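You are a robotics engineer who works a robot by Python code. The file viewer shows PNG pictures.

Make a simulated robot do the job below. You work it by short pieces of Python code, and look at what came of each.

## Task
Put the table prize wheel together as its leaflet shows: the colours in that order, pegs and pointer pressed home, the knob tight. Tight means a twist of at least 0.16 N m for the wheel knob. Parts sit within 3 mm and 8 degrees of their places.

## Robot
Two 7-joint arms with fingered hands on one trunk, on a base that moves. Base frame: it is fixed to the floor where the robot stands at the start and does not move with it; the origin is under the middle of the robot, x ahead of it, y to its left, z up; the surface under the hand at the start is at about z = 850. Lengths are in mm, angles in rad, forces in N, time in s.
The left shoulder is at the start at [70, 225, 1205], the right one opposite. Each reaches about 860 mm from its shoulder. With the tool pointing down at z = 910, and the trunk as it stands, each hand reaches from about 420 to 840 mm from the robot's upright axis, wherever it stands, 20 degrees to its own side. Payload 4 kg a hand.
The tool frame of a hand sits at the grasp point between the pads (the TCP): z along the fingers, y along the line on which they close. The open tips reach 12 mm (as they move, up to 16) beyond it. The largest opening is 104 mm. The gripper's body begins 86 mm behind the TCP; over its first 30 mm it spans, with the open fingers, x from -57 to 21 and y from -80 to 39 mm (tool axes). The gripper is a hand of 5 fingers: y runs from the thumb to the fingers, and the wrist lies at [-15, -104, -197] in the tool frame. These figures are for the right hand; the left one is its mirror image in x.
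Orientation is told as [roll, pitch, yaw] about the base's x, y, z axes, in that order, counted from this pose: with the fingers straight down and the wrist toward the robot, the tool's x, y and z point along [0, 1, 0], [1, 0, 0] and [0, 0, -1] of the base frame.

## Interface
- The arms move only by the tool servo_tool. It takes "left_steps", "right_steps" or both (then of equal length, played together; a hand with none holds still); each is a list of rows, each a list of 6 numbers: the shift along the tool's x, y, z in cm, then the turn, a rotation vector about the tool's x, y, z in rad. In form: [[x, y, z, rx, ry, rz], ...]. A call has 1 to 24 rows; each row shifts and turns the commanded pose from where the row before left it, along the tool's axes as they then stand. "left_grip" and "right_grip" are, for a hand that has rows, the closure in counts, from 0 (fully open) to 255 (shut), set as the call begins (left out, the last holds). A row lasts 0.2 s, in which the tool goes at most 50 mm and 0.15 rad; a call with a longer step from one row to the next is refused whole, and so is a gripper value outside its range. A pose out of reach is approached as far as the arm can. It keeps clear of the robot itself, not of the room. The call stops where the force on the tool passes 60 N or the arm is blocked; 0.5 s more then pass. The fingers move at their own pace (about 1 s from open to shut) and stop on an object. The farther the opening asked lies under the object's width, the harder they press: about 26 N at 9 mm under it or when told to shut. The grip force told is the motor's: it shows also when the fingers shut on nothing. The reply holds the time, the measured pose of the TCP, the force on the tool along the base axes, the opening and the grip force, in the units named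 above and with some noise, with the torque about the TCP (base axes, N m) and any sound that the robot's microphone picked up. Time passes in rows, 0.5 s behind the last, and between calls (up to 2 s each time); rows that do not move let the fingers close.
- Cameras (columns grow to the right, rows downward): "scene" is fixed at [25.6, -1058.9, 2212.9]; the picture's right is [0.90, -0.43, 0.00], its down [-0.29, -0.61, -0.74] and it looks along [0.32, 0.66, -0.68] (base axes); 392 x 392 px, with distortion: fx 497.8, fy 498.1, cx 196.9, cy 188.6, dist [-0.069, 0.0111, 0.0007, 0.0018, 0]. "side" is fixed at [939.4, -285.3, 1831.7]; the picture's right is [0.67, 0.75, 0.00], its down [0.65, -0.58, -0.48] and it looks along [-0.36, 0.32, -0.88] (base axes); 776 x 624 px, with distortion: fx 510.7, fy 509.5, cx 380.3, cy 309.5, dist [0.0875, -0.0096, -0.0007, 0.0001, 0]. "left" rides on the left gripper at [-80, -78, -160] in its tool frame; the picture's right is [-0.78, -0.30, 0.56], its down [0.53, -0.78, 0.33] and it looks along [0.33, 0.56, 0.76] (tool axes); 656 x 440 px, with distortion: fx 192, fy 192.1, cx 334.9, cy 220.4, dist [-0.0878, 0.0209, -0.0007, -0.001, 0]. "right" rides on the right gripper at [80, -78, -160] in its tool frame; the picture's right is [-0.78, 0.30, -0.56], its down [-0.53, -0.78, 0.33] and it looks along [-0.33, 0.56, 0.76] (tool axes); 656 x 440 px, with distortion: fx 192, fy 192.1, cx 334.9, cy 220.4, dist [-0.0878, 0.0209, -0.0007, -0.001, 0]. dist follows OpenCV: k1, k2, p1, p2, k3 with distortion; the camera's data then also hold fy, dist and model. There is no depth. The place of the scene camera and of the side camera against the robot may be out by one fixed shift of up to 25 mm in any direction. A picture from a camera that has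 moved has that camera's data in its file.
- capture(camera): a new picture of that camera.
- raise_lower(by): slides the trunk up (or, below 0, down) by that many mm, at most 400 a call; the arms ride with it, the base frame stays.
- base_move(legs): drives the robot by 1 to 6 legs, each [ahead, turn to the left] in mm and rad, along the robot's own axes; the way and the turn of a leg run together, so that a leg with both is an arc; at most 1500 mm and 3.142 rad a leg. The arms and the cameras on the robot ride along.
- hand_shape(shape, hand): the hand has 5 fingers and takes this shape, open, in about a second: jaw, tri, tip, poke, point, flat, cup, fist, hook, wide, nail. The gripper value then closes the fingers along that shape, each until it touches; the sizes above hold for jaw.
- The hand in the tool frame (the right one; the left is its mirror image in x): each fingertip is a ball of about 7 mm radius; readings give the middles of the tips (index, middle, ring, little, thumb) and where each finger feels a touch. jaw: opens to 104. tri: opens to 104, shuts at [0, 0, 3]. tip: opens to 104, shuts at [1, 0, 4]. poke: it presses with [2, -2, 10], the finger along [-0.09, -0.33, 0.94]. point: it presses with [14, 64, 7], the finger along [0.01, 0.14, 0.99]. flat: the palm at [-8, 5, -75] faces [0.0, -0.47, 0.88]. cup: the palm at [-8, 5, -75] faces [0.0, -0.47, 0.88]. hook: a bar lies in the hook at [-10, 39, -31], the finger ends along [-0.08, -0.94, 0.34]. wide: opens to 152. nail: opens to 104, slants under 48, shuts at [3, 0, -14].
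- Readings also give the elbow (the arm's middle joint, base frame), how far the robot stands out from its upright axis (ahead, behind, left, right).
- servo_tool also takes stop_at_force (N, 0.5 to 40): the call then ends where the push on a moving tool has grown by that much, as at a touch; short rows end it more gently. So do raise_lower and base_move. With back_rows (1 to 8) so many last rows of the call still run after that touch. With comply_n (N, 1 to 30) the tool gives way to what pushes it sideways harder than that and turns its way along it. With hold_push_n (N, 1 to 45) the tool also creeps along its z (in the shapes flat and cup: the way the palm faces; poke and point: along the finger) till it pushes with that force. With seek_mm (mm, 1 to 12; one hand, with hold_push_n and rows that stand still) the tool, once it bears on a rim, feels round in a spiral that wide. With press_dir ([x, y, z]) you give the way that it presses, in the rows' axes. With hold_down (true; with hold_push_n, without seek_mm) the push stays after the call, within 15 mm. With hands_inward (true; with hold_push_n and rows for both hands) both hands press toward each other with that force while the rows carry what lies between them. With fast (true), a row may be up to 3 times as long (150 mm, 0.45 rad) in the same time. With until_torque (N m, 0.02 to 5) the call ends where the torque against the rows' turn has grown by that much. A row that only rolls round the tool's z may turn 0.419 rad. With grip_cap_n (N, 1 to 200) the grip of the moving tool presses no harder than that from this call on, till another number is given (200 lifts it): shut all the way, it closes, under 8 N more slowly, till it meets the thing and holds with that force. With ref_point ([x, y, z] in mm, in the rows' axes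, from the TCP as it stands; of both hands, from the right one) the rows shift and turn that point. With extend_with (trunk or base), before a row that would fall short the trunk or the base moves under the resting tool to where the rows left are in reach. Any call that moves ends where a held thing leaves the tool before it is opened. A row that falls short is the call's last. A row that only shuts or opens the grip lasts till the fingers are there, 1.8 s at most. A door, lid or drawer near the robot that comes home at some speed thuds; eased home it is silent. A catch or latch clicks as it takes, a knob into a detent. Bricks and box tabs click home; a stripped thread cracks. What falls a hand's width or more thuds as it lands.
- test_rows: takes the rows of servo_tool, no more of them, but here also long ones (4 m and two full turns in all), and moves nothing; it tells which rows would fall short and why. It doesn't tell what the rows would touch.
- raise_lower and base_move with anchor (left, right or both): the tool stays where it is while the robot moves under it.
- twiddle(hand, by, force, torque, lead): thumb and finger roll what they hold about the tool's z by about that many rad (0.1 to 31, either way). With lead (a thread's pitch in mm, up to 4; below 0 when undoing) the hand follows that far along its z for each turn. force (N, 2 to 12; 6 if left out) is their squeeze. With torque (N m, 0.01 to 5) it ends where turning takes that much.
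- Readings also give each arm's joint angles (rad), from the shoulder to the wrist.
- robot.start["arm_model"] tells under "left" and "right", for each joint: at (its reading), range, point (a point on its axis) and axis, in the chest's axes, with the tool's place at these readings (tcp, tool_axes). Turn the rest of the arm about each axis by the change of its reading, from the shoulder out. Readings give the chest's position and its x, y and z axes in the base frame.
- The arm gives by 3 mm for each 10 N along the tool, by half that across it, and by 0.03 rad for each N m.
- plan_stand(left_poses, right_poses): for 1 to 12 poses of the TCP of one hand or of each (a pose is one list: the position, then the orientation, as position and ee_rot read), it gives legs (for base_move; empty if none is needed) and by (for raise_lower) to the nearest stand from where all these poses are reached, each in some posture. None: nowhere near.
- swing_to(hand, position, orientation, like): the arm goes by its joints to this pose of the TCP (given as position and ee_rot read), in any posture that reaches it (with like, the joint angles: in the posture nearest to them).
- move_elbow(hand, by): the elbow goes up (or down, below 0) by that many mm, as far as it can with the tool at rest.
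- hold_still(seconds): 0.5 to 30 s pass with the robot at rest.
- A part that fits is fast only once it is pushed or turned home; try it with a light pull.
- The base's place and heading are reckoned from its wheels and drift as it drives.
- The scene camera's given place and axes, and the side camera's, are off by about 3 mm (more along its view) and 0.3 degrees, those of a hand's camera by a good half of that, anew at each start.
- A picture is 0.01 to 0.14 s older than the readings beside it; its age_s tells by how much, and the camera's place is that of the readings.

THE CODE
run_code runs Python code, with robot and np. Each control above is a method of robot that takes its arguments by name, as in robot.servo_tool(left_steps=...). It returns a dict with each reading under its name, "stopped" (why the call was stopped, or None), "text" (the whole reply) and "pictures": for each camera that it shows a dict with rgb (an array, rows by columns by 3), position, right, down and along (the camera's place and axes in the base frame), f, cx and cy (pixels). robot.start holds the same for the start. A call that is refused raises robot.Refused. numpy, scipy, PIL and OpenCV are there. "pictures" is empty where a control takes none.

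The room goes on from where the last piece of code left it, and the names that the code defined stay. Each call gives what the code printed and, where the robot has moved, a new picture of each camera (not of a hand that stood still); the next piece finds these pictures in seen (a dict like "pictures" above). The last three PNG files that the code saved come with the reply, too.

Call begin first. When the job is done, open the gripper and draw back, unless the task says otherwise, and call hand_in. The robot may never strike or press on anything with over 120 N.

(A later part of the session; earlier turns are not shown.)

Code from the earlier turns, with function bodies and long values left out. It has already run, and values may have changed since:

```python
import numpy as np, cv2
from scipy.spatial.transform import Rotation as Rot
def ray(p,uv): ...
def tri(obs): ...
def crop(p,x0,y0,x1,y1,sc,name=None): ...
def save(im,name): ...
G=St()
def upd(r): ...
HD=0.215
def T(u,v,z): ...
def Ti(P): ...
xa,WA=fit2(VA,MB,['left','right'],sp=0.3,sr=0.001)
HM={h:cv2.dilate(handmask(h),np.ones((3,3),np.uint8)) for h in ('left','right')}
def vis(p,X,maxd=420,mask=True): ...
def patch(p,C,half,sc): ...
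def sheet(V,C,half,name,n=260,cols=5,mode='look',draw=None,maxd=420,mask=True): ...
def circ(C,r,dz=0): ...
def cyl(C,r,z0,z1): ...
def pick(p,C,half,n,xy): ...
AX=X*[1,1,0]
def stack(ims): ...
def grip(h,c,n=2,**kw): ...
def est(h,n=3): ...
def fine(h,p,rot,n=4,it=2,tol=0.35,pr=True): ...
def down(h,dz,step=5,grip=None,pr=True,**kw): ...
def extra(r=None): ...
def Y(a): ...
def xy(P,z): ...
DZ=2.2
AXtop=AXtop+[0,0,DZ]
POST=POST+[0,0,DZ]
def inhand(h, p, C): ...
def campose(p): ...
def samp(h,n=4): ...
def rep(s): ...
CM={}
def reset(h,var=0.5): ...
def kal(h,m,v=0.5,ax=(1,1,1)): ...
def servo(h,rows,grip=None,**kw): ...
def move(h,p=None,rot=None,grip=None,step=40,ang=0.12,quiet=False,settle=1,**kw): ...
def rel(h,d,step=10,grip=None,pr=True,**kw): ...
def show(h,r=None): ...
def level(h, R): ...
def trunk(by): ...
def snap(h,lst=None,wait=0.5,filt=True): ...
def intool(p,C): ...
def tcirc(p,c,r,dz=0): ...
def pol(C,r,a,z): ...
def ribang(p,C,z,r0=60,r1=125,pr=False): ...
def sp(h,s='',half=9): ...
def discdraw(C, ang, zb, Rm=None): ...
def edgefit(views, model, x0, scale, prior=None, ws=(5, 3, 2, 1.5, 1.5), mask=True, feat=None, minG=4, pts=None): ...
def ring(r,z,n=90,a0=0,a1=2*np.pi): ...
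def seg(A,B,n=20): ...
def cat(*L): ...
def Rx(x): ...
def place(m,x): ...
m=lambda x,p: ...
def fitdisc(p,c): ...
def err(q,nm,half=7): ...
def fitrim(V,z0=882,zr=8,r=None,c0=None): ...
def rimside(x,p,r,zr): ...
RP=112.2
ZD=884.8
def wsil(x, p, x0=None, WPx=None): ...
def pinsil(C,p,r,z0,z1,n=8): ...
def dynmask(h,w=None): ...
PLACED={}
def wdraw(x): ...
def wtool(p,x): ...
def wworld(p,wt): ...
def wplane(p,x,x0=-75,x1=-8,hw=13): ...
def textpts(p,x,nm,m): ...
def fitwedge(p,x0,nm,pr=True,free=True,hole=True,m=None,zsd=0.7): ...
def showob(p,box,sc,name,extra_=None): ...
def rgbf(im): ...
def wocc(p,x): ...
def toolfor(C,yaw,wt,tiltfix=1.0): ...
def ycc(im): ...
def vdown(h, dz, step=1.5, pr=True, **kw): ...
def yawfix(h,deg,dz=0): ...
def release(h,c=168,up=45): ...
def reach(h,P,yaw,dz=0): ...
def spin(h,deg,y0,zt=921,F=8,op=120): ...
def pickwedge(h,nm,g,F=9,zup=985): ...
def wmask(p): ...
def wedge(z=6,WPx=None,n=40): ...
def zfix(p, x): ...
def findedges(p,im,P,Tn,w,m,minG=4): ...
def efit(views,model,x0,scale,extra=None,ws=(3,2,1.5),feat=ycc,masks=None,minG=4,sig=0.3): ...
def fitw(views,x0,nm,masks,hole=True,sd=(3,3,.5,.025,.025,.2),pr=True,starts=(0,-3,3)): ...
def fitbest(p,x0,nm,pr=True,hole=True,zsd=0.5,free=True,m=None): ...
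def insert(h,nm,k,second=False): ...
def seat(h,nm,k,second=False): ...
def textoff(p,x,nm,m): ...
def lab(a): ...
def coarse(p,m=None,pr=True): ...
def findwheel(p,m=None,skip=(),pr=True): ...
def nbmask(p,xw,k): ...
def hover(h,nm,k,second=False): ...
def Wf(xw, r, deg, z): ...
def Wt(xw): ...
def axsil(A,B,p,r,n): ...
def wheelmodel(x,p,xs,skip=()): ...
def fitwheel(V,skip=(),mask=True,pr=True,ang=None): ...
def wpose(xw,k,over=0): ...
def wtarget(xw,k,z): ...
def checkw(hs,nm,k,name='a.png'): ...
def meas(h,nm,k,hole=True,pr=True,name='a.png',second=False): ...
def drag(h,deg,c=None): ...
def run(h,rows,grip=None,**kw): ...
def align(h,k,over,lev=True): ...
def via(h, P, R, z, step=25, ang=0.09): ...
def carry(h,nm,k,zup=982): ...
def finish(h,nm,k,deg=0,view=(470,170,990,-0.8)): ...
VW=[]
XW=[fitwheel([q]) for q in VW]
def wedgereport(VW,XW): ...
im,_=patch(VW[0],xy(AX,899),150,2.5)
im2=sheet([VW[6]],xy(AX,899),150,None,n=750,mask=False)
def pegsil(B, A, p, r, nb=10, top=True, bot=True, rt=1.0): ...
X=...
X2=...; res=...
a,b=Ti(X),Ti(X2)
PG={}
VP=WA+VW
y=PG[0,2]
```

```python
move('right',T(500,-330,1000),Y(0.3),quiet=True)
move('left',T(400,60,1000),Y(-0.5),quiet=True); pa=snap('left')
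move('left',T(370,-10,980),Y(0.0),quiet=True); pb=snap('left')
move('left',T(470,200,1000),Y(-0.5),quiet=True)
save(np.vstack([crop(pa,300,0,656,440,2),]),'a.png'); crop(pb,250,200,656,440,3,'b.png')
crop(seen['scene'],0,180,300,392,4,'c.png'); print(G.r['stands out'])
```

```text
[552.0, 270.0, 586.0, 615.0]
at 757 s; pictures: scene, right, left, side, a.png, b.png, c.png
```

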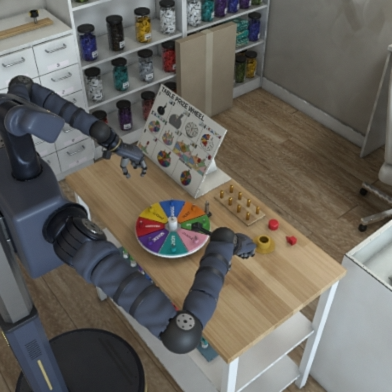

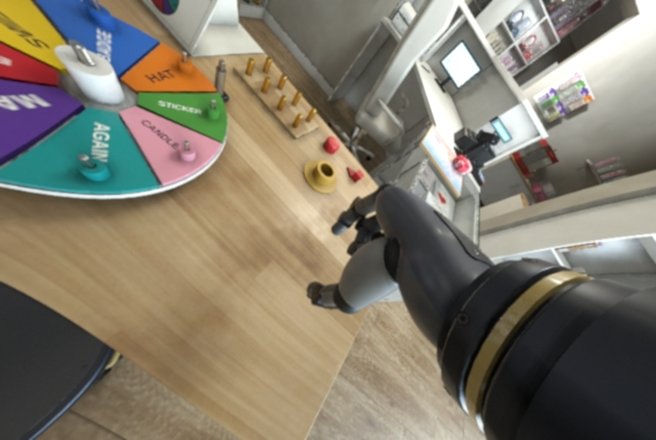

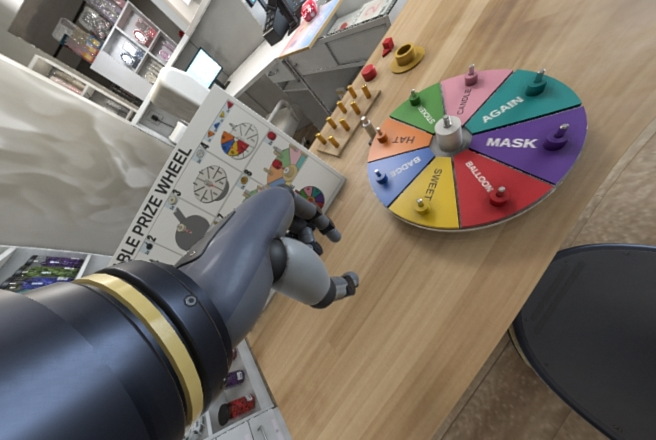

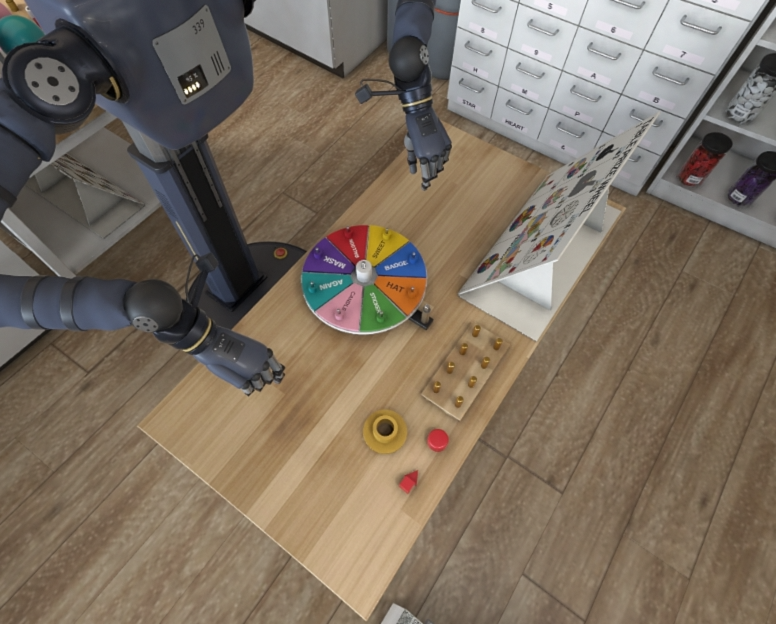

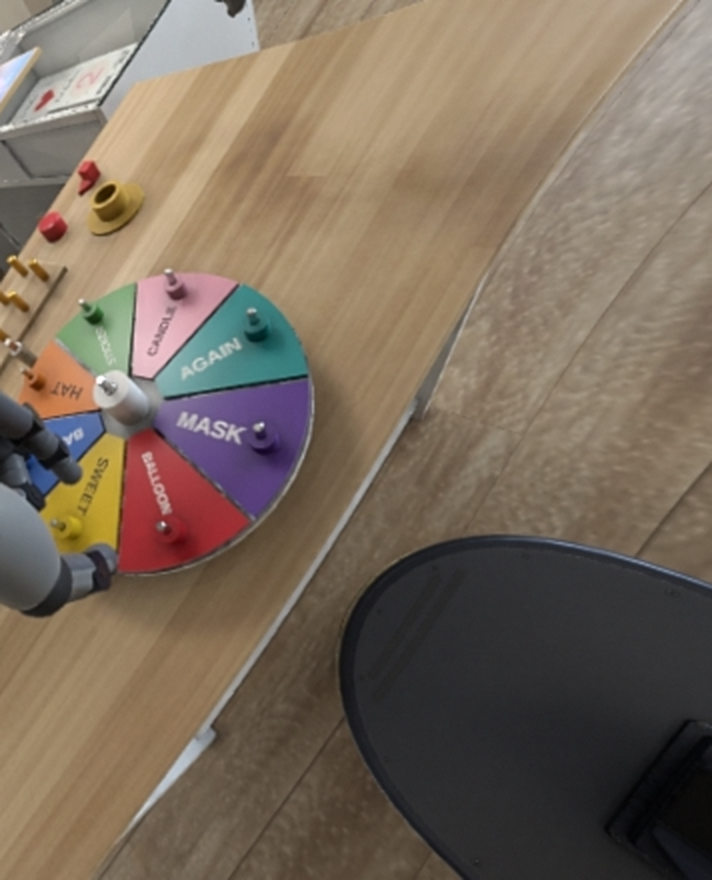

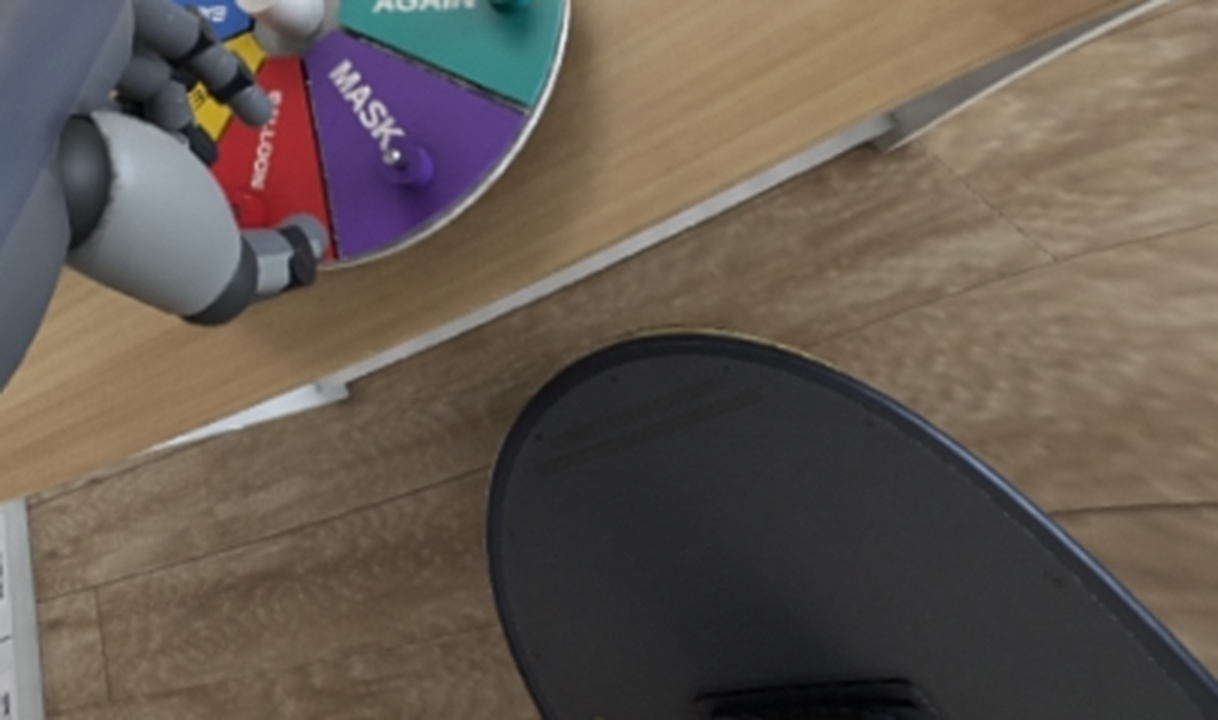

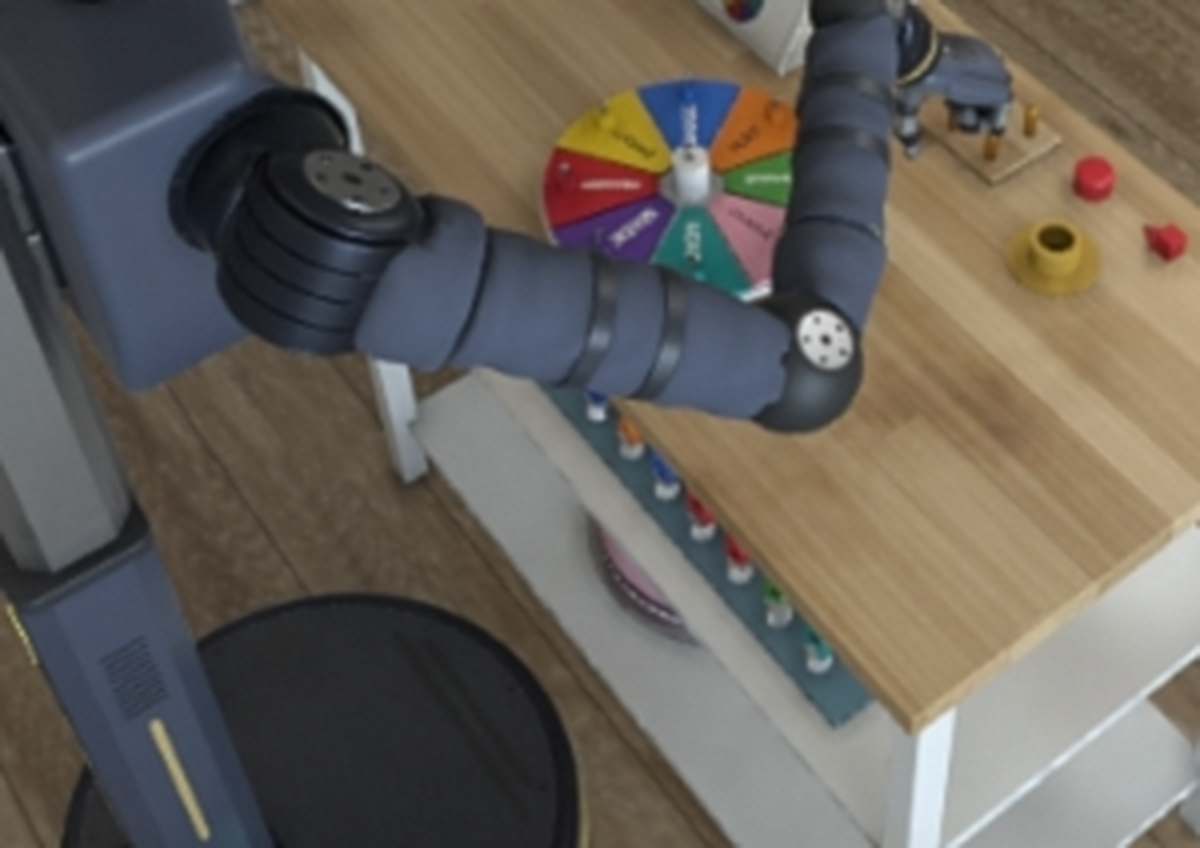

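```python
move('right',T(520,-380,1040),Y(-0.1),quiet=True); move('left',T(520,150,1040),Y(-0.7),quiet=True)
upd(robot.base_move(legs=[[0,0.3]])); print(G.r['robot x, y, heading'],G.r['stopped']); extra()
upd(robot.hold_still(seconds=1)); reset('left');reset('right'); show('left');show('right')
trunk(1245-G.r['chest position'][2])
VN=[]
for pos,ya in [((600,-170,985),0.5),((730,-100,965),0.3),((760,-200,950),-0.5),((700,-60,985),1.0),((790,-300,950),0.0)]:
    move('right',T(*pos),Y(ya),quiet=True); snap('right',VN)
move('right',T(600,-300,1000),Y(0.4),quiet=True); snap('right',VN)
move('left',T(560,90,1000),Y(-0.2),quiet=True); snap('left',VN)
move('left',T(520,200,990),Y(-0.6),quiet=True); snap('left',VN)
for q in (VN[0],VN[5],VN[6],VN[7]): findwheel(q)
PN={}
for (i,j) in PG:
    C=T(743.4+50*i+0.5*j,21.7-50*j+0.45*i,875)
    V=[q for q in VN if vis(q,C,390) and vis(q,C+[0,0,20],390)]
    y=efit(V,lambda y,q,xs:pegsil(np.r_[y[:2],y[2]],np.r_[y[:2],y[2]+33],q,6.15),[*C[:2],859.5],[1]*3,None,(5,4,3,2,1.5),ycc,[HM[q['hand']] for q in V])
    PN[i,j]=y; print(i,j,len(V),Ti(y[:3]),Ti(y[:3]-C)[:2],G.fit)
```

```text
[-2.1, 0.0, 0.519] None
left uvz [ 451.   297.9 1040.3] cmd [ 451.   297.9 1040.3] rot [-0.003, -0.004, -0.398] F [0.06, 0.11, 0.07] T [0.01, -0.01, -0.01] w 34.9 gf 0.0 stop: None
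right uvz [ 609.3 -209.7 1038.4] cmd [ 609.3 -209.7 1038.4] rot [0.001, 0.006, 0.197] F [-0.1, -0.17, 0.06] T [0.02, 0.05, 0.0] w 54.5 gf 0.1 stop: None
coarse -34.0
wheel [483.33 -14.67 885.68] ang -34.30 tilt [-3.  7.] (121, 136, 0.27) 22
coarse -33.0
wheel [484.74 -13.73 886.43] ang -34.39 tilt [-2.  2.] (95, 101, 0.12) 12
coarse -34.0
wheel [483.26 -12.69 884.38] ang -34.49 tilt [ 0. -1.] (150, 158, 0.19) 30
coarse -34.0
wheel [483.27 -13.62 884.99] ang -34.53 tilt [-3.  1.] (202, 204, 0.19) 30
0 0 2 [743.38  24.5  858.15] [-0.02  2.8 ] (76, 76, 0.16)
0 1 4 [744.03 -25.54 858.61] [0.13 2.76] (148, 152, 0.24)
0 2 4 [744.84 -75.67 860.31] [0.44 2.63] (132, 152, 0.3)
0 3 3 [ 745.52 -125.72  860.49] [0.62 2.58] (110, 114, 0.31)
1 0 1 [793.46  25.33 857.9 ] [0.06 3.18] (38, 38, 0.12)
1 1 4 [794.23 -24.76 859.61] [0.33 3.09] (146, 147, 0.34)
1 2 3 [794.9  -74.81 859.75] [0.5  3.04] (112, 114, 0.27)
1 3 3 [ 795.69 -124.83  859.56] [0.79 3.02] (109, 114, 0.23)
at 783 s; pictures: scene, right, left, side
```

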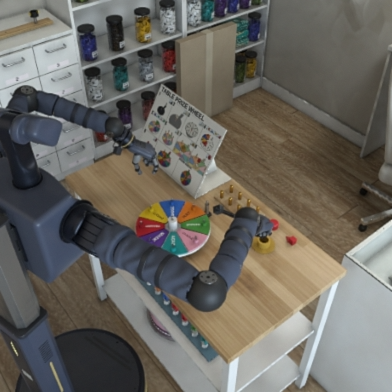

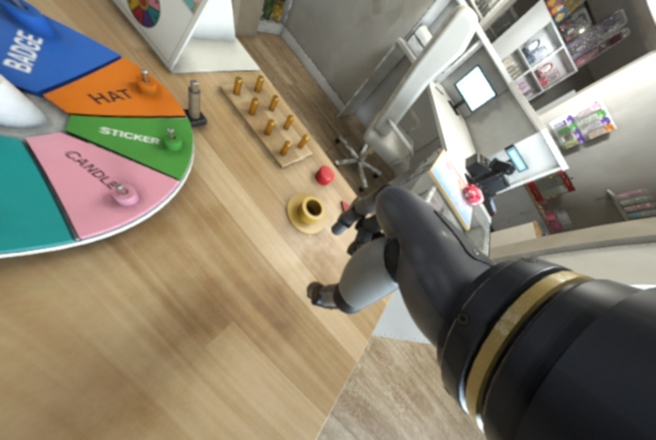

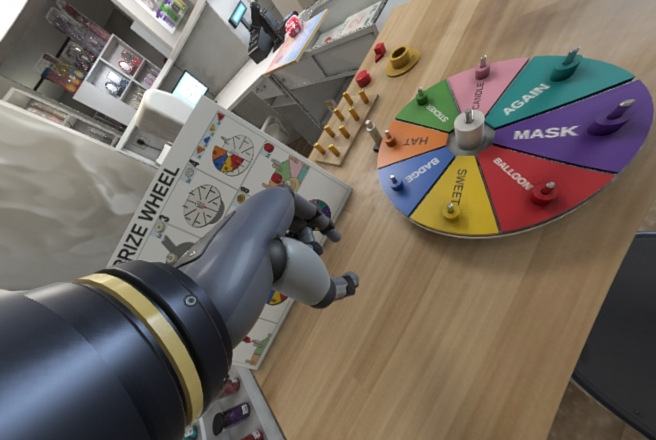

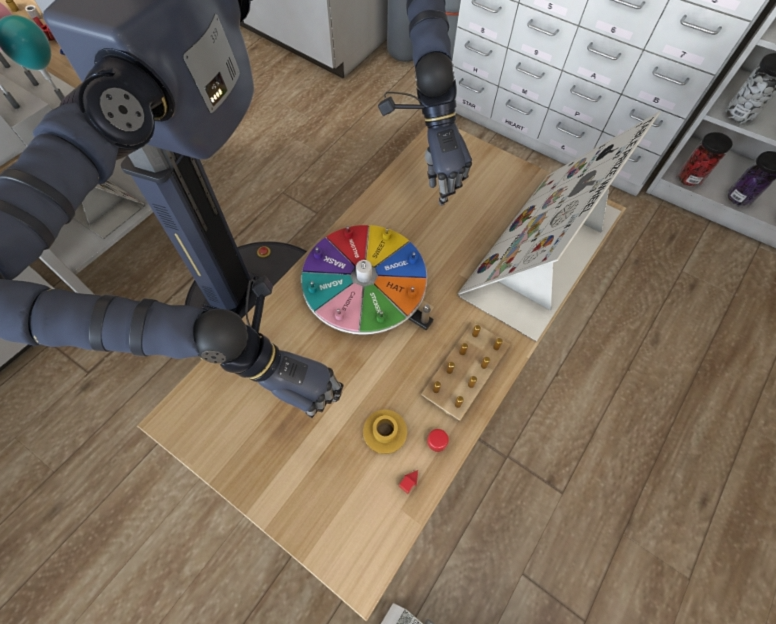

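```python
dth=0.0038; Rz=Rot.from_rotvec([0,0,dth]).as_matrix(); HD+=dth
AX=Rz@AX; AXtop=Rz@AXtop; POST=Rz@POST
for q in WA:
    q['position']=Rz@q['position']
    for k_ in ('right','down','along'): q[k_]=Rz@q[k_]
PEG={(i,j):T(743.4+50*i+0.5*j,21.7-50*j+0.45*i,859.5) for i,j in PG}
G.ang=-34.6; PL=33.3; PR=6.15
def fitstand(p,B,m,pr=True):
    y=efit([p],lambda y,q,xs:pegsil(np.r_[y[:2],B[2]],np.r_[y[:2],B[2]+PL],q,PR),B[:2],[1,1],None,(3,2,1.5),ycc,[m])
    if pr: print('peg at',Ti(np.r_[y,B[2]]-B)[:2],G.fit)
    return np.r_[y,B[2]]
h='right'; B=PEG[0,3]; R=Y(0.3)
move(h,xy(B,985),R,grip=183,quiet=True); move(h,xy(B,925),R,step=20,quiet=True); level(h,R)
move(h,xy(B,910),R,step=8,quiet=True); p1=snap(h); B1=fitstand(p1,B,wmask(p1))
CM[h][0]=p1['tp'].copy(); move(h,xy(B1,883),R,step=5); p2=snap(h); B2=fitstand(p2,B,None); print(intool(p2,B2))
grip(h,255,5,grip_cap_n=6); grip(h,255,2,grip_cap_n=9); show(h); p3=snap(h)
down(h,-20,2,stop_at_force=6); p4=snap(h); print(G.r['right_fingertips'])
save(np.hstack([crop(q,285,215,365,295,5) for q in (p1,p2,p3,p4)]),'a.png')
```

```text
peg at [-0.29 -0.22] (28, 28, 0.11)
right uvz [ 745.1 -128.5  883. ] cmd [ 744.7 -128.5  883. ] rot [-0.001, -0.002, 0.3] F [0.1, 1.4, -0.6] T [-0.05, 0.0, -0.04] w 30.0 gf 0.0 stop: None
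peg at [-0.15 -0.25] (38, 38, 0.16)
[-0.31 -0.04 23.46]
right uvz [ 745.3 -128.3  883.1] cmd [ 744.6 -128.2  883. ] rot [-0.001, -0.002, 0.3] F [1.03, 0.87, 0.37] T [0.01, -0.03, -0.02] w 8.6 gf 9.2 stop: None
   >> right_touch: [[-0.2, 5.4, 4.3], -, -, -, [-0.1, -6.6, 3.3]]
right uvz [ 744.9 -129.7  902.1] cmd [ 744.7 -128.2  902.8] rot [-0.001, -0.002, 0.3] F [-0.3, -0.3, 0.1] T [-0.02, -0.04, -0.02] w 8.8 gf 9.0 stop: None
   >> right_touch: [[0.0, 5.6, 3.9], -, -, -, [-0.3, -7.9, 2.6]]
[[1.2, 8.5, 3.7], [-7.5, -3.6, -58.5], [-25.2, -4.2, -66.8], [-37.3, -5.9, -70.5], [0.4, -12.8, 3.0]]
at 795 s; pictures: scene, right, side, a.png
```

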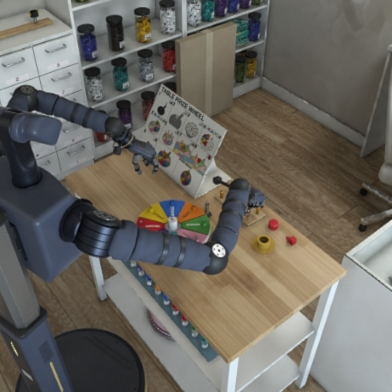

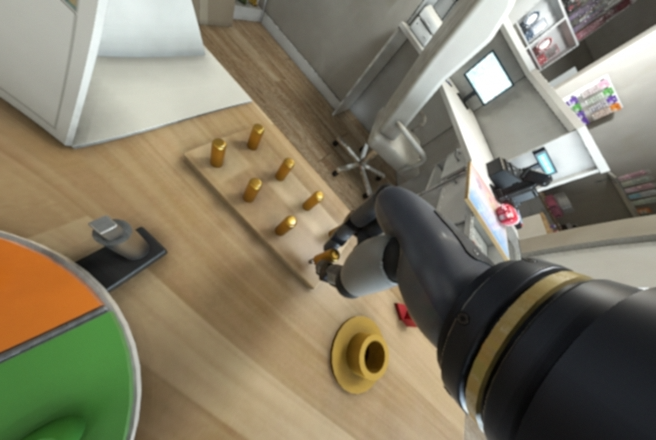

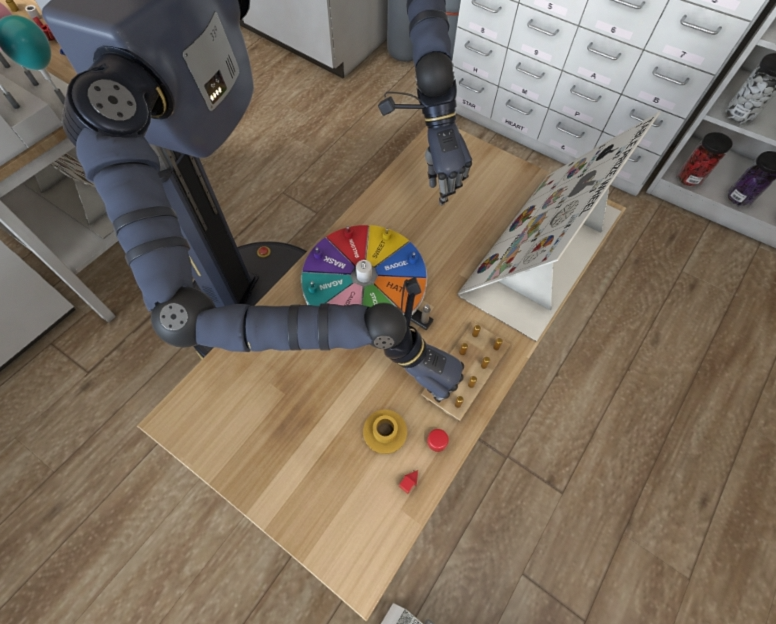

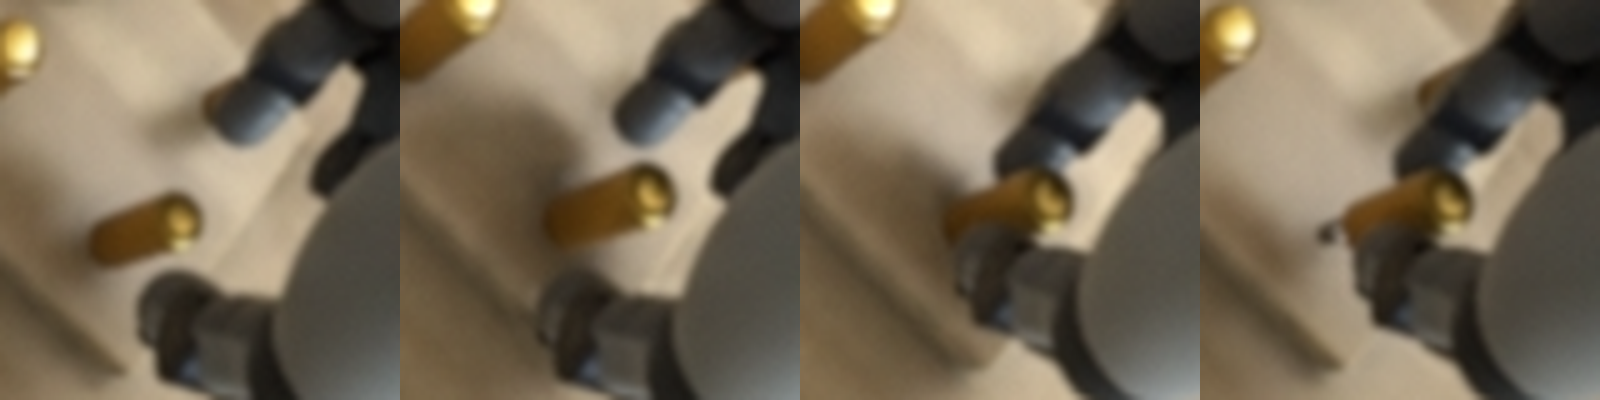

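```python
def pmask(p):
    m=np.zeros((440,656),np.uint8)
    P1_=np.array([[322,245],[330,234],[346,212],[351,206],[380,181],[410,180],[440,200],[500,250],[600,265],[669,280],[669,440],[470,440],[440,400],[425,345],[398,292],[355,301],[336,291],[316,284],[314,266],[319,260],[329,259],[332,263],[341,263],[345,252],[352,246],[354,237],[345,237],[335,248],[330,249],[323,253]])
    if p['hand']=='left': P1_=np.c_[669-P1_[:,0],P1_[:,1]]
    cv2.fillPoly(m,[P1_.astype(np.int32)],255); return m
def pegmodel(y,q,xs):
    B=y[:3]; A=B+Rot.from_rotvec([y[3],y[4],0]).apply([0,0,PL]); ax=(A-B)/PL
    s=np.cross(ax,A-q['position']); s/=np.linalg.norm(s); f=np.cross(s,ax); f*=np.sign(f@(A-q['position'])); r=PR
    L=[seg(B+ax+s*r,A-2*ax+s*r,12),seg(B+ax-s*r,A-2*ax-s*r,12)]
    a=np.linspace(-1.35,1.35,14)[:,None]
    L.append((A-ax*(1.3-1.0*np.cos(a))+(r-0.5*np.cos(a))*(np.cos(a)*f+np.sin(a)*s),-np.sin(a)*f+np.cos(a)*s))
    L.append((B+r*(-np.cos(a)*f+np.sin(a)*s),np.sin(a)*f+np.cos(a)*s))
    return cat(*L)
def pworld(p,pt):
    B=p['tp']+p['tR']@pt[0]; n=p['tR']@pt[1]; return np.r_[B,-n[1],n[0]]
def ptool(p,y): return (intool(p,y[:3]),p['tR'].T@Rot.from_rotvec([y[3],y[4],0]).apply([0,0,1]))
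def fitpeg(V,Ms,y0,sd=(3,3,.3,.04,.04),pr=True,s=''):
    y0=np.array(y0,float); best=None
    for ft in (ycc,rgbf):
        y=efit(V,pegmodel,y0,[1,1,1,.01,.01],lambda y:(y-y0)/np.array(sd),(2.5,2,1.5),ft,Ms)
        if best is None or G.cost<best[0]: best=(G.cost,y,G.fit,ft.__name__)
    y=best[1]; pt=ptool(V[0],y)
    if pr: print(s,'peg',Ti(y[:3]),'tilt',(y[3:]*1000).round(0),best[2:],'tool',pt[0],'axis',(pt[1][:2]*1000).round(0))
    return y
def pdraw(y):
    R=Rot.from_rotvec([y[3],y[4],0]).as_matrix(); return [y[:3]+circ([0,0,0],PR,dz)@R.T for dz in (0,PL)]
y=fitpeg([p2],[None],np.r_[B2,0,0],s='open'); G.pt=ptool(p2,y); G.hz=G.pt[0][2]
y=fitpeg([p2],[pmask(p2)],np.r_[B2,0,0],s='open, masked')
for q in (p3,p4): y=fitpeg([q],[pmask(q)],pworld(q,G.pt))
G.pt=ptool(p4,y)
def pegtool(C,R,pt,lev=1.0):
    n=R@pt[1]; Rl=Rot.from_rotvec(lev*np.cross(n,[0,0,1])).as_matrix()@R
    return C-Rl@pt[0],Rl
xw0=np.r_[AX[:2],ZD,G.ang,0,0]; C=Wf(xw0,RP,0,40.3+14); P,R=pegtool(C,Y(0.8),G.pt,0)
move(h,xy(CM[h][0],985),None,step=15,quiet=True); move(h,xy(P,985),R,step=20,quiet=True); move(h,P,R,step=8)
move('left',T(520,170,960),Y(-0.6),quiet=True)
p=snap(h); pl=snap('left'); xw=fitwheel([p],skip=(0,),mask=pmask(p)); xl=fitwheel([pl],skip=(0,))
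y=fitpeg([p],[pmask(p)],zfix(p,pworld(p,G.pt)))
pl['position']=pl['position']+xw[:3]-xl[:3]
dr=pdraw(y)+[circ(Wf(xw,RP,0,40.3),3),circ(Wf(xw,RP,0,28),9)]
save(np.hstack([sheet([q],y[:3],35,None,n=700,mask=False,draw=dr) for q in (p,pl)]),'a.png')
```

```text
open peg [ 745.12 -128.47  859.48] tilt [  9. -15.] ((52, 52, 0.13), 'ycc') tool [-0.35  0.34 23.48] axis [ -1. -16.]
open, masked peg [ 744.74 -128.49  859.5 ] tilt [ 8. -4.] ((31, 31, 0.11), 'rgbf') tool [-0.25 -0.03 23.46] axis [-6. -5.]
 peg [ 744.01 -128.85  859.43] tilt [  2. -18.] ((30, 31, 0.09), 'ycc') tool [-0.55 -0.9  23.49] axis [  6. -15.]
 peg [ 743.88 -129.25  879.08] tilt [ -5. -27.] ((29, 30, 0.11), 'ycc') tool [-0.8  -1.05 23.49] axis [ 16. -19.]
right uvz [577.3 -77.1 962.4] cmd [576.6 -77.7 962.5] rot [0.001, -0.001, 0.804] F [0.7, -0.1, 0.3] T [-0.01, 0.0, 0.02] w 8.7 gf 9.1 stop: None
   >> right_touch: [[0.7, 5.0, 3.7], -, -, -, [-0.1, -6.6, 3.0]]
wheel [483.81 -16.16 884.44] ang -34.56 tilt [-6.  1.] (158, 168, 0.28) 26
wheel [483.26 -15.46 884.99] ang -34.77 tilt [-2.  3.] (176, 181, 0.2) 26
 peg [575.94 -79.09 939.41] tilt [ -3. -12.] ((30, 30, 0.1), 'rgbf') tool [-0.7  -1.23 23.48] axis [11. -3.]
at 802 s; pictures: scene, right, left, side, a.png
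```

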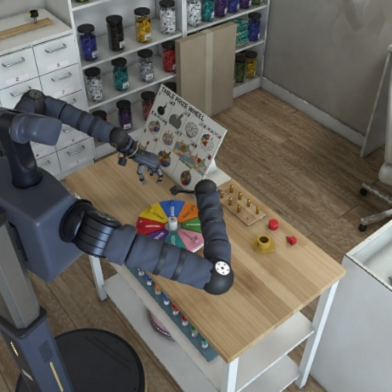

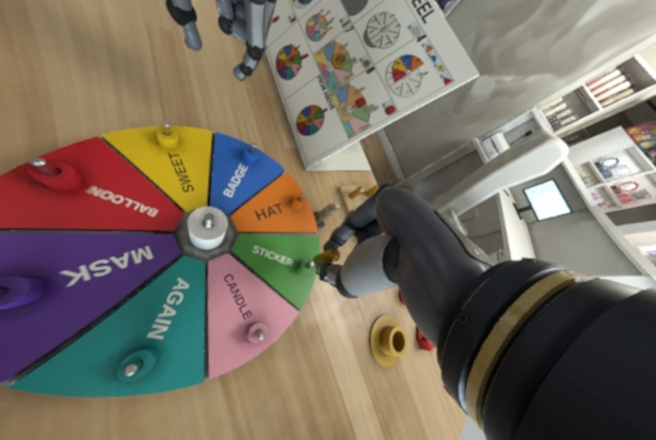

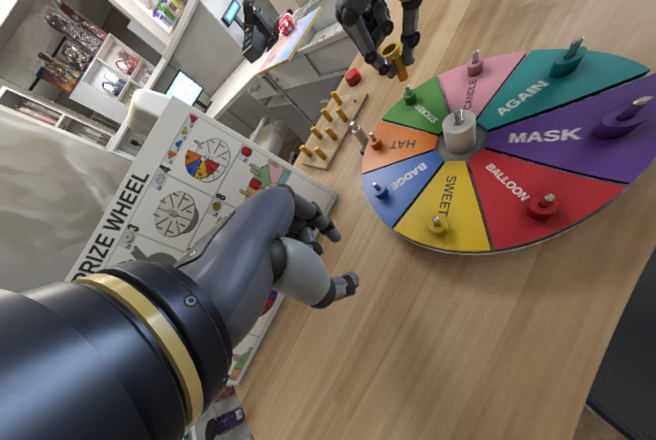

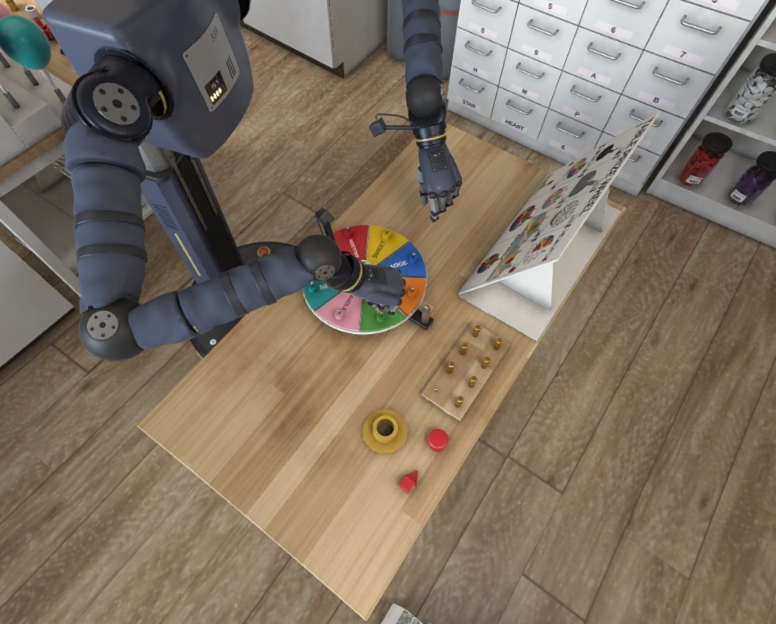

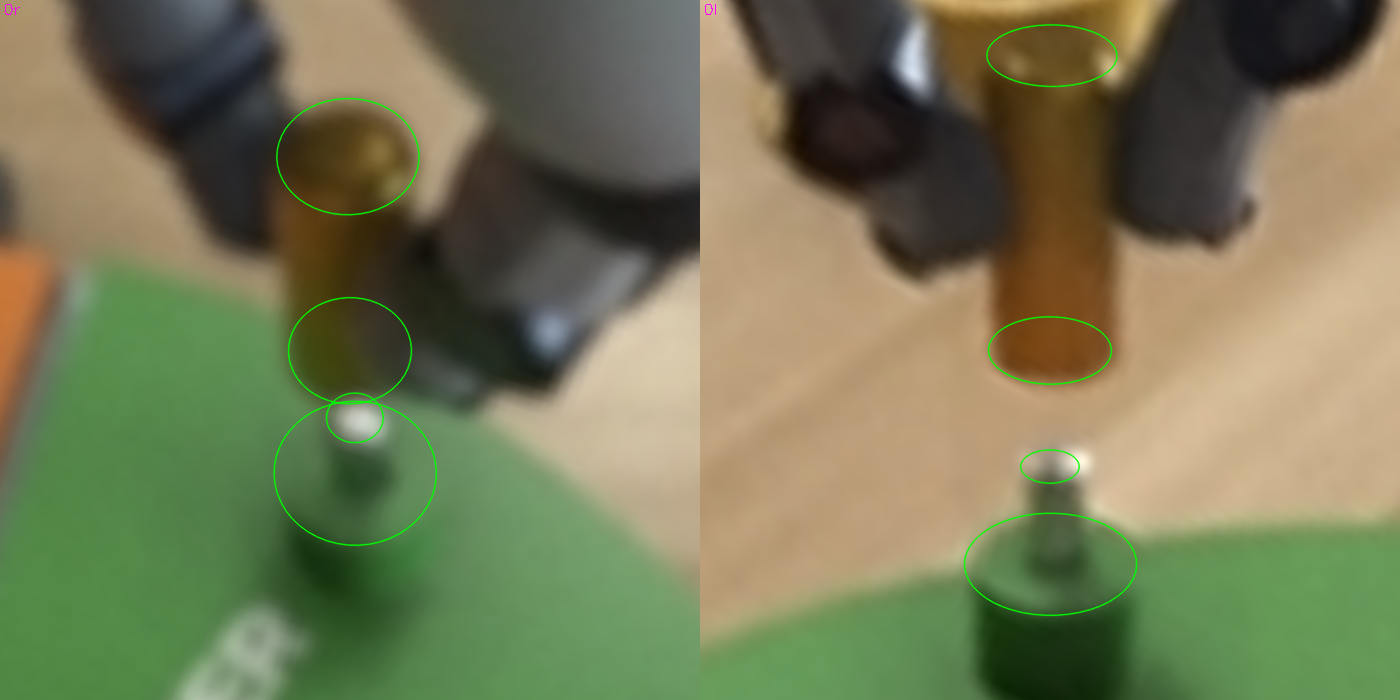

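```python
def lateral(q,segs,s,ws=(2.5,1.5,1.2),feat=ycc,m=None):
    # shift along s that best fits upright outlines; segs: list of (A,B,r,n)
    f=lambda y,q_,xs:cat(*[axsil(A+s*y[0],B+s*y[0],q_,r+y[1],n) for A,B,r,n in segs])
    y=efit([q],f,[0,0],[1,1],lambda y:y/np.array([3,.3]),ws,feat,[m]); return y[0],G.fit
def pegmeas(k,name='a.png',pr=True):
    p=snap('right'); pl=snap('left',wait=0); m=pmask(p); y0=zfix(p,pworld(p,G.pt))
    xw=fitwheel([p],skip=(k,),mask=m,pr=pr); G.ang=xw[3]; xl=fitwheel([pl],skip=(k,),pr=pr); pl['position']=pl['position']+xw[:3]-xl[:3]
    y=fitpeg([p],[m],y0,pr=pr); G.pt=ptool(p,y); Ct=Wf(xw,RP,45*k,40.3); d=(y[:3]-Ct)
    v=(Ct-pl['position'])*[1,1,0]; v/=np.linalg.norm(v); s=np.array([-v[1],v[0],0]); ax=Rot.from_rotvec([y[3],y[4],0]).apply([0,0,1])
    a,fa=lateral(pl,[(y[:3]+ax*0.5,y[:3]+ax*9,PR,10)],s); xl2=np.r_[xw[:3],xl[3:]]
    b,fb=lateral(pl,[(Wf(xl2,RP,45*k,30.5),Wf(xl2,RP,45*k,36),3,5),(Wf(xl2,RP,45*k,16),Wf(xl2,RP,45*k,26),9,8)],s,feat=rgbf)
    dl=(y[:3]+a*s-Wf(xl2,RP,45*k,40.3)-b*s)@s
    good=fa[0]>=15 and fb[0]>=15
    d2=d+s*(dl-d@s)*(0.75 if good else 0)
    print('  off uv',Ti(d2)[:2],'(own',Ti(d)[:2],'side %.2f vs %.2f'%(dl,d@s),fa,fb,') gap %.1f'%d[2])
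    dr=pdraw(y)+[circ(Ct,3),circ(Wf(xw,RP,45*k,28),9)]
    G.im=np.hstack([sheet([q],Ct+[0,0,5],35,None,n=500,mask=False,maxd=600,draw=dr) for q in (p,pl)]); save(G.im,name)
    G.pm=(p,y,xw,d2); return d2
def pegalign(gap):
    p,y,xw,d=G.pm; assert np.linalg.norm(d[:2])<6
    CM['right'][1]=p['tR'].copy(); CM['right'][0]=p['tp'].copy()
    P,R=pegtool(y[:3]-d+[0,0,gap],p['tR'],G.pt,0.7 if np.linalg.norm(y[3:])>0.02 else 0)
    move('right',P,R,step=4,ang=0.03,quiet=True)
G.pt=ptool(p,y)
pegmeas(0); pegalign(4); d=pegmeas(0)
if np.linalg.norm(d[:2])>0.6: pegalign(3); d=pegmeas(0)
r=vdown('right',d[2]+7,1,stop_at_force=4); upd(robot.hold_still(seconds=0.5)); show('right'); pegmeas(0,'b.png')
```

```text
wheel [483.7  -16.   884.59] ang -34.53 tilt [-5.  2.] (159, 168, 0.19) 26
wheel [483.24 -15.44 884.97] ang -34.78 tilt [-2.  3.] (177, 181, 0.2) 26
 peg [575.85 -79.11 939.4 ] tilt [-8. -7.] ((30, 30, 0.11), 'ycc') tool [-0.67 -1.31 23.48] axis [11.  4.]
  off uv [-0.32  0.39] (own [-0.41  0.32] side 0.00 vs -0.14 (20, 20, 0.04) (26, 26, 0.25) ) gap 14.5
wheel [483.8  -16.18 884.7 ] ang -34.52 tilt [-4.  4.] (148, 163, 0.27) 26
wheel [483.26 -15.38 885.02] ang -34.78 tilt [-2.  3.] (174, 181, 0.2) 26
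 peg [575.98 -79.49 928.94] tilt [-44.  19.] ((31, 31, 0.1), 'rgbf') tool [-0.45 -1.74 23.47] axis [ 8. 48.]
  off uv [-0.29  0.28] (own [-0.45  0.16] side -0.01 vs -0.27 (20, 20, 0.06) (25, 26, 0.2) ) gap 4.2
right uvz [577.  -78.6 943.3] cmd [576.9 -78.  941.5] rot [0.0, -0.001, 0.804] F [-0.3, -0.3, 1.9] T [0.0, 0.03, 0.01] w 7.8 gf 9.3 stop: None
   >> right_touch: [[1.2, 6.6, 4.8], -, -, -, [-1.4, -6.8, 3.4]]
right uvz [577.  -78.7 943.3] cmd [576.9 -78.  941.5] rot [0.0, -0.001, 0.804] F [0.68, 0.27, 2.57] T [0.0, -0.02, 0.04] w 7.8 gf 8.9 stop: None
   >> right_touch: [[0.6, 5.8, 3.7], -, -, -, [-0.6, -7.3, 3.7]]
wheel [483.42 -16.03 885.44] ang -34.80 tilt [ 4. 19.] (148, 155, 0.29) 26
wheel [483.14 -15.37 885.08] ang -35.08 tilt [ 5. 16.] (172, 180, 0.19) 25
 peg [575.92 -80.39 920.4 ] tilt [-81.  -1.] ((27, 29, 0.12), 'ycc') tool [-1.21 -2.51 23.49] axis [43. 70.]
  off uv [-0.21  0.1 ] (own [-0.34  0.01] side -0.06 vs -0.27 (20, 20, 0.06) (20, 26, 0.31) ) gap -3.1
at 808 s; pictures: scene, right, side, a.png, b.png
```

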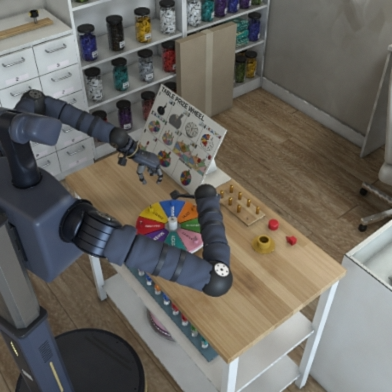

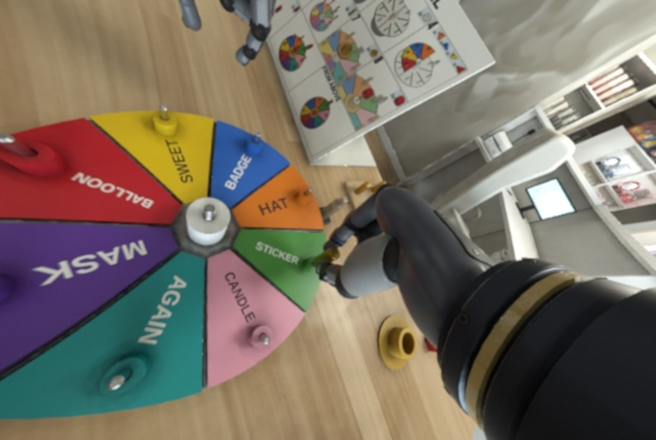

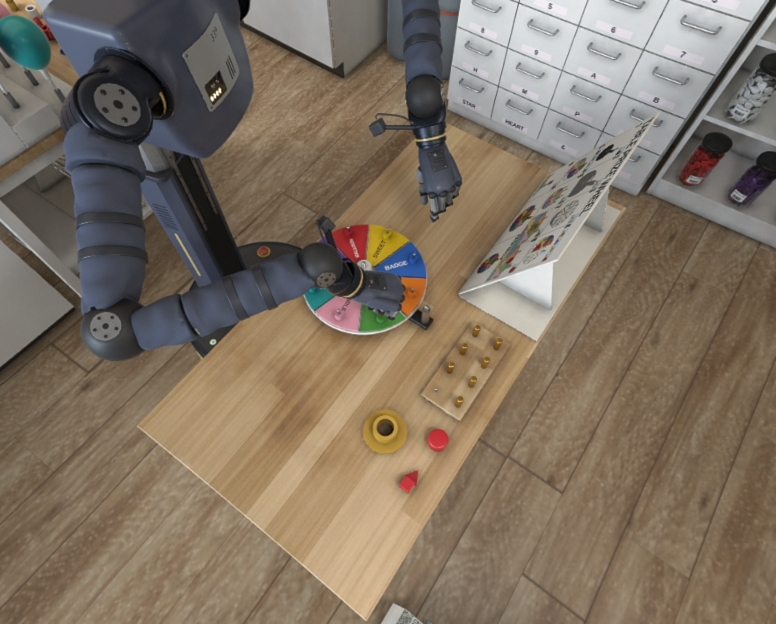

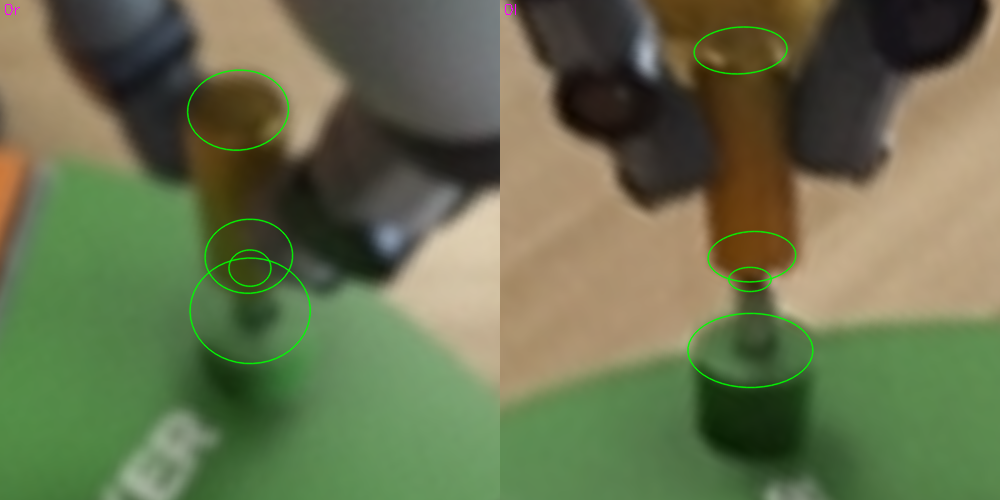

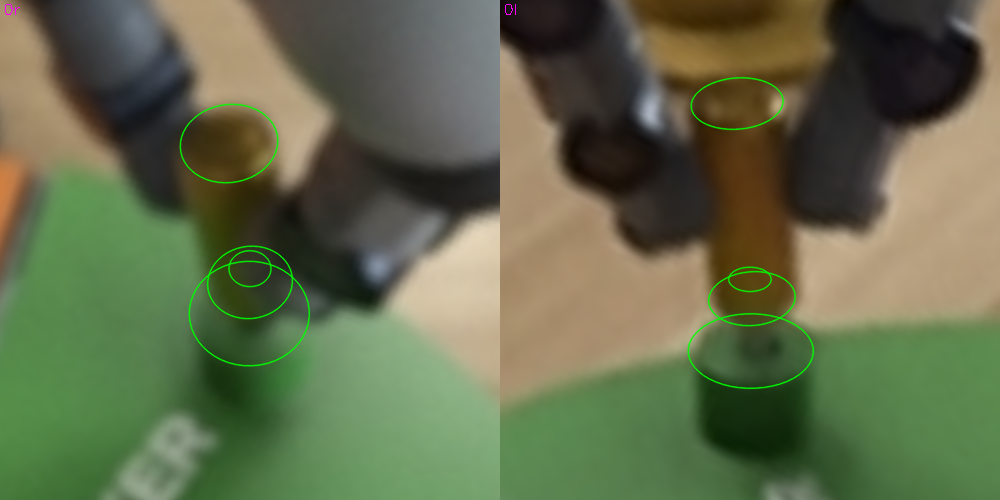

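```python
def pegstraight(fr=1.0):
    p,y,xw,d=G.pm; rv=np.r_[xw[4:6]-y[3:5],0]*fr; Rr=Rot.from_rotvec(rv).as_matrix(); c=CM['right'][0]+CM['right'][1]@G.pt[0]
    move('right',c+Rr@(CM['right'][0]-c),Rr@CM['right'][1],step=2,ang=0.02,quiet=True)
pegstraight(0.9); show('right'); pegmeas(0)
for i in range(4):
    r=vdown('right',1.5,0.75,pr=False); r=upd(robot.hold_still(seconds=0.5)); show('right')
    if r['right_mean force'][2]>8: break
pegmeas(0,'b.png')
```

```text
right uvz [578.6 -79.2 941.6] cmd [577.  -79.6 943.1] rot [0.053, -0.054, 0.798] F [-0.2, 1.2, 0.7] T [0.0, -0.02, -0.01] w 7.7 gf 9.2 stop: None
   >> right_touch: [[-0.1, 6.0, 4.0], -, -, -, [0.2, -7.5, 2.7]]
wheel [484.57 -14.95 885.36] ang -35.40 tilt [ 2. 14.] (149, 159, 0.24) 26
wheel [482.91 -15.41 885.17] ang -35.47 tilt [ 4. 13.] (171, 179, 0.18) 26
 peg [575.76 -80.51 919.17] tilt [-16.  18.] ((28, 29, 0.13), 'ycc') tool [-1.08 -2.77 23.48] axis [47. 77.]
  off uv [-0.51 -0.18] (own [-0.78 -0.37] side -0.41 vs -0.85 (20, 20, 0.05) (18, 26, 0.29) ) gap -5.0
right uvz [577.5 -79.5 941.7] cmd [577.  -79.6 941.4] rot [0.053, -0.054, 0.798] F [-0.2, -0.36, 2.46] T [-0.03, 0.01, -0.02] w 7.7 gf 8.9 stop: None
   >> right_touch: [[0.1, 5.8, 4.3], -, -, -, [0.7, -7.0, 3.1]]
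right uvz [577.4 -79.3 941.2] cmd [577.  -79.6 940.1] rot [0.054, -0.057, 0.8] F [-0.52, -0.06, 3.31] T [-0.01, 0.01, 0.02] w 6.6 gf 8.9 stop: None
   >> right_touch: [[0.3, 5.1, 3.7], -, -, -, [-0.7, -7.3, 3.4]]
right uvz [576.8 -80.7 939.8] cmd [577.  -79.7 938.8] rot [0.056, -0.057, 0.798] F [-0.16, -0.37, 4.15] T [0.02, -0.01, -0.01] w 6.6 gf 9.0 stop: None
   >> right_touch: [[-0.2, 4.2, 4.1], -, -, -, [-0.4, -6.7, 2.7]]
right uvz [576.9 -77.9 939.4] cmd [577.  -79.5 937.6] rot [0.052, -0.058, 0.798] F [-0.3, -0.69, 4.99] T [-0.02, -0.01, 0.0] w 7.4 gf 8.5 stop: None
   >> right_touch: [[0.2, 5.3, 4.1], -, -, -, [0.1, -7.3, 3.0]]
wheel [483.99 -16.29 883.49] ang -34.60 tilt [ 0. 17.] (145, 156, 0.28) 26
wheel [483.37 -15.68 885.2 ] ang -34.83 tilt [ 2. 16.] (176, 180, 0.18) 26
 peg [575.87 -80.44 914.29] tilt [-5. 33.] ((29, 29, 0.1), 'ycc') tool [-1.12 -2.82 23.47] axis [28. 78.]
  off uv [-0.78 -0.03] (own [-1.13 -0.28] side -0.50 vs -1.08 (20, 20, 0.06) (19, 26, 0.27) ) gap -7.7
at 815 s; pictures: scene, right, side, a.png, b.png
```

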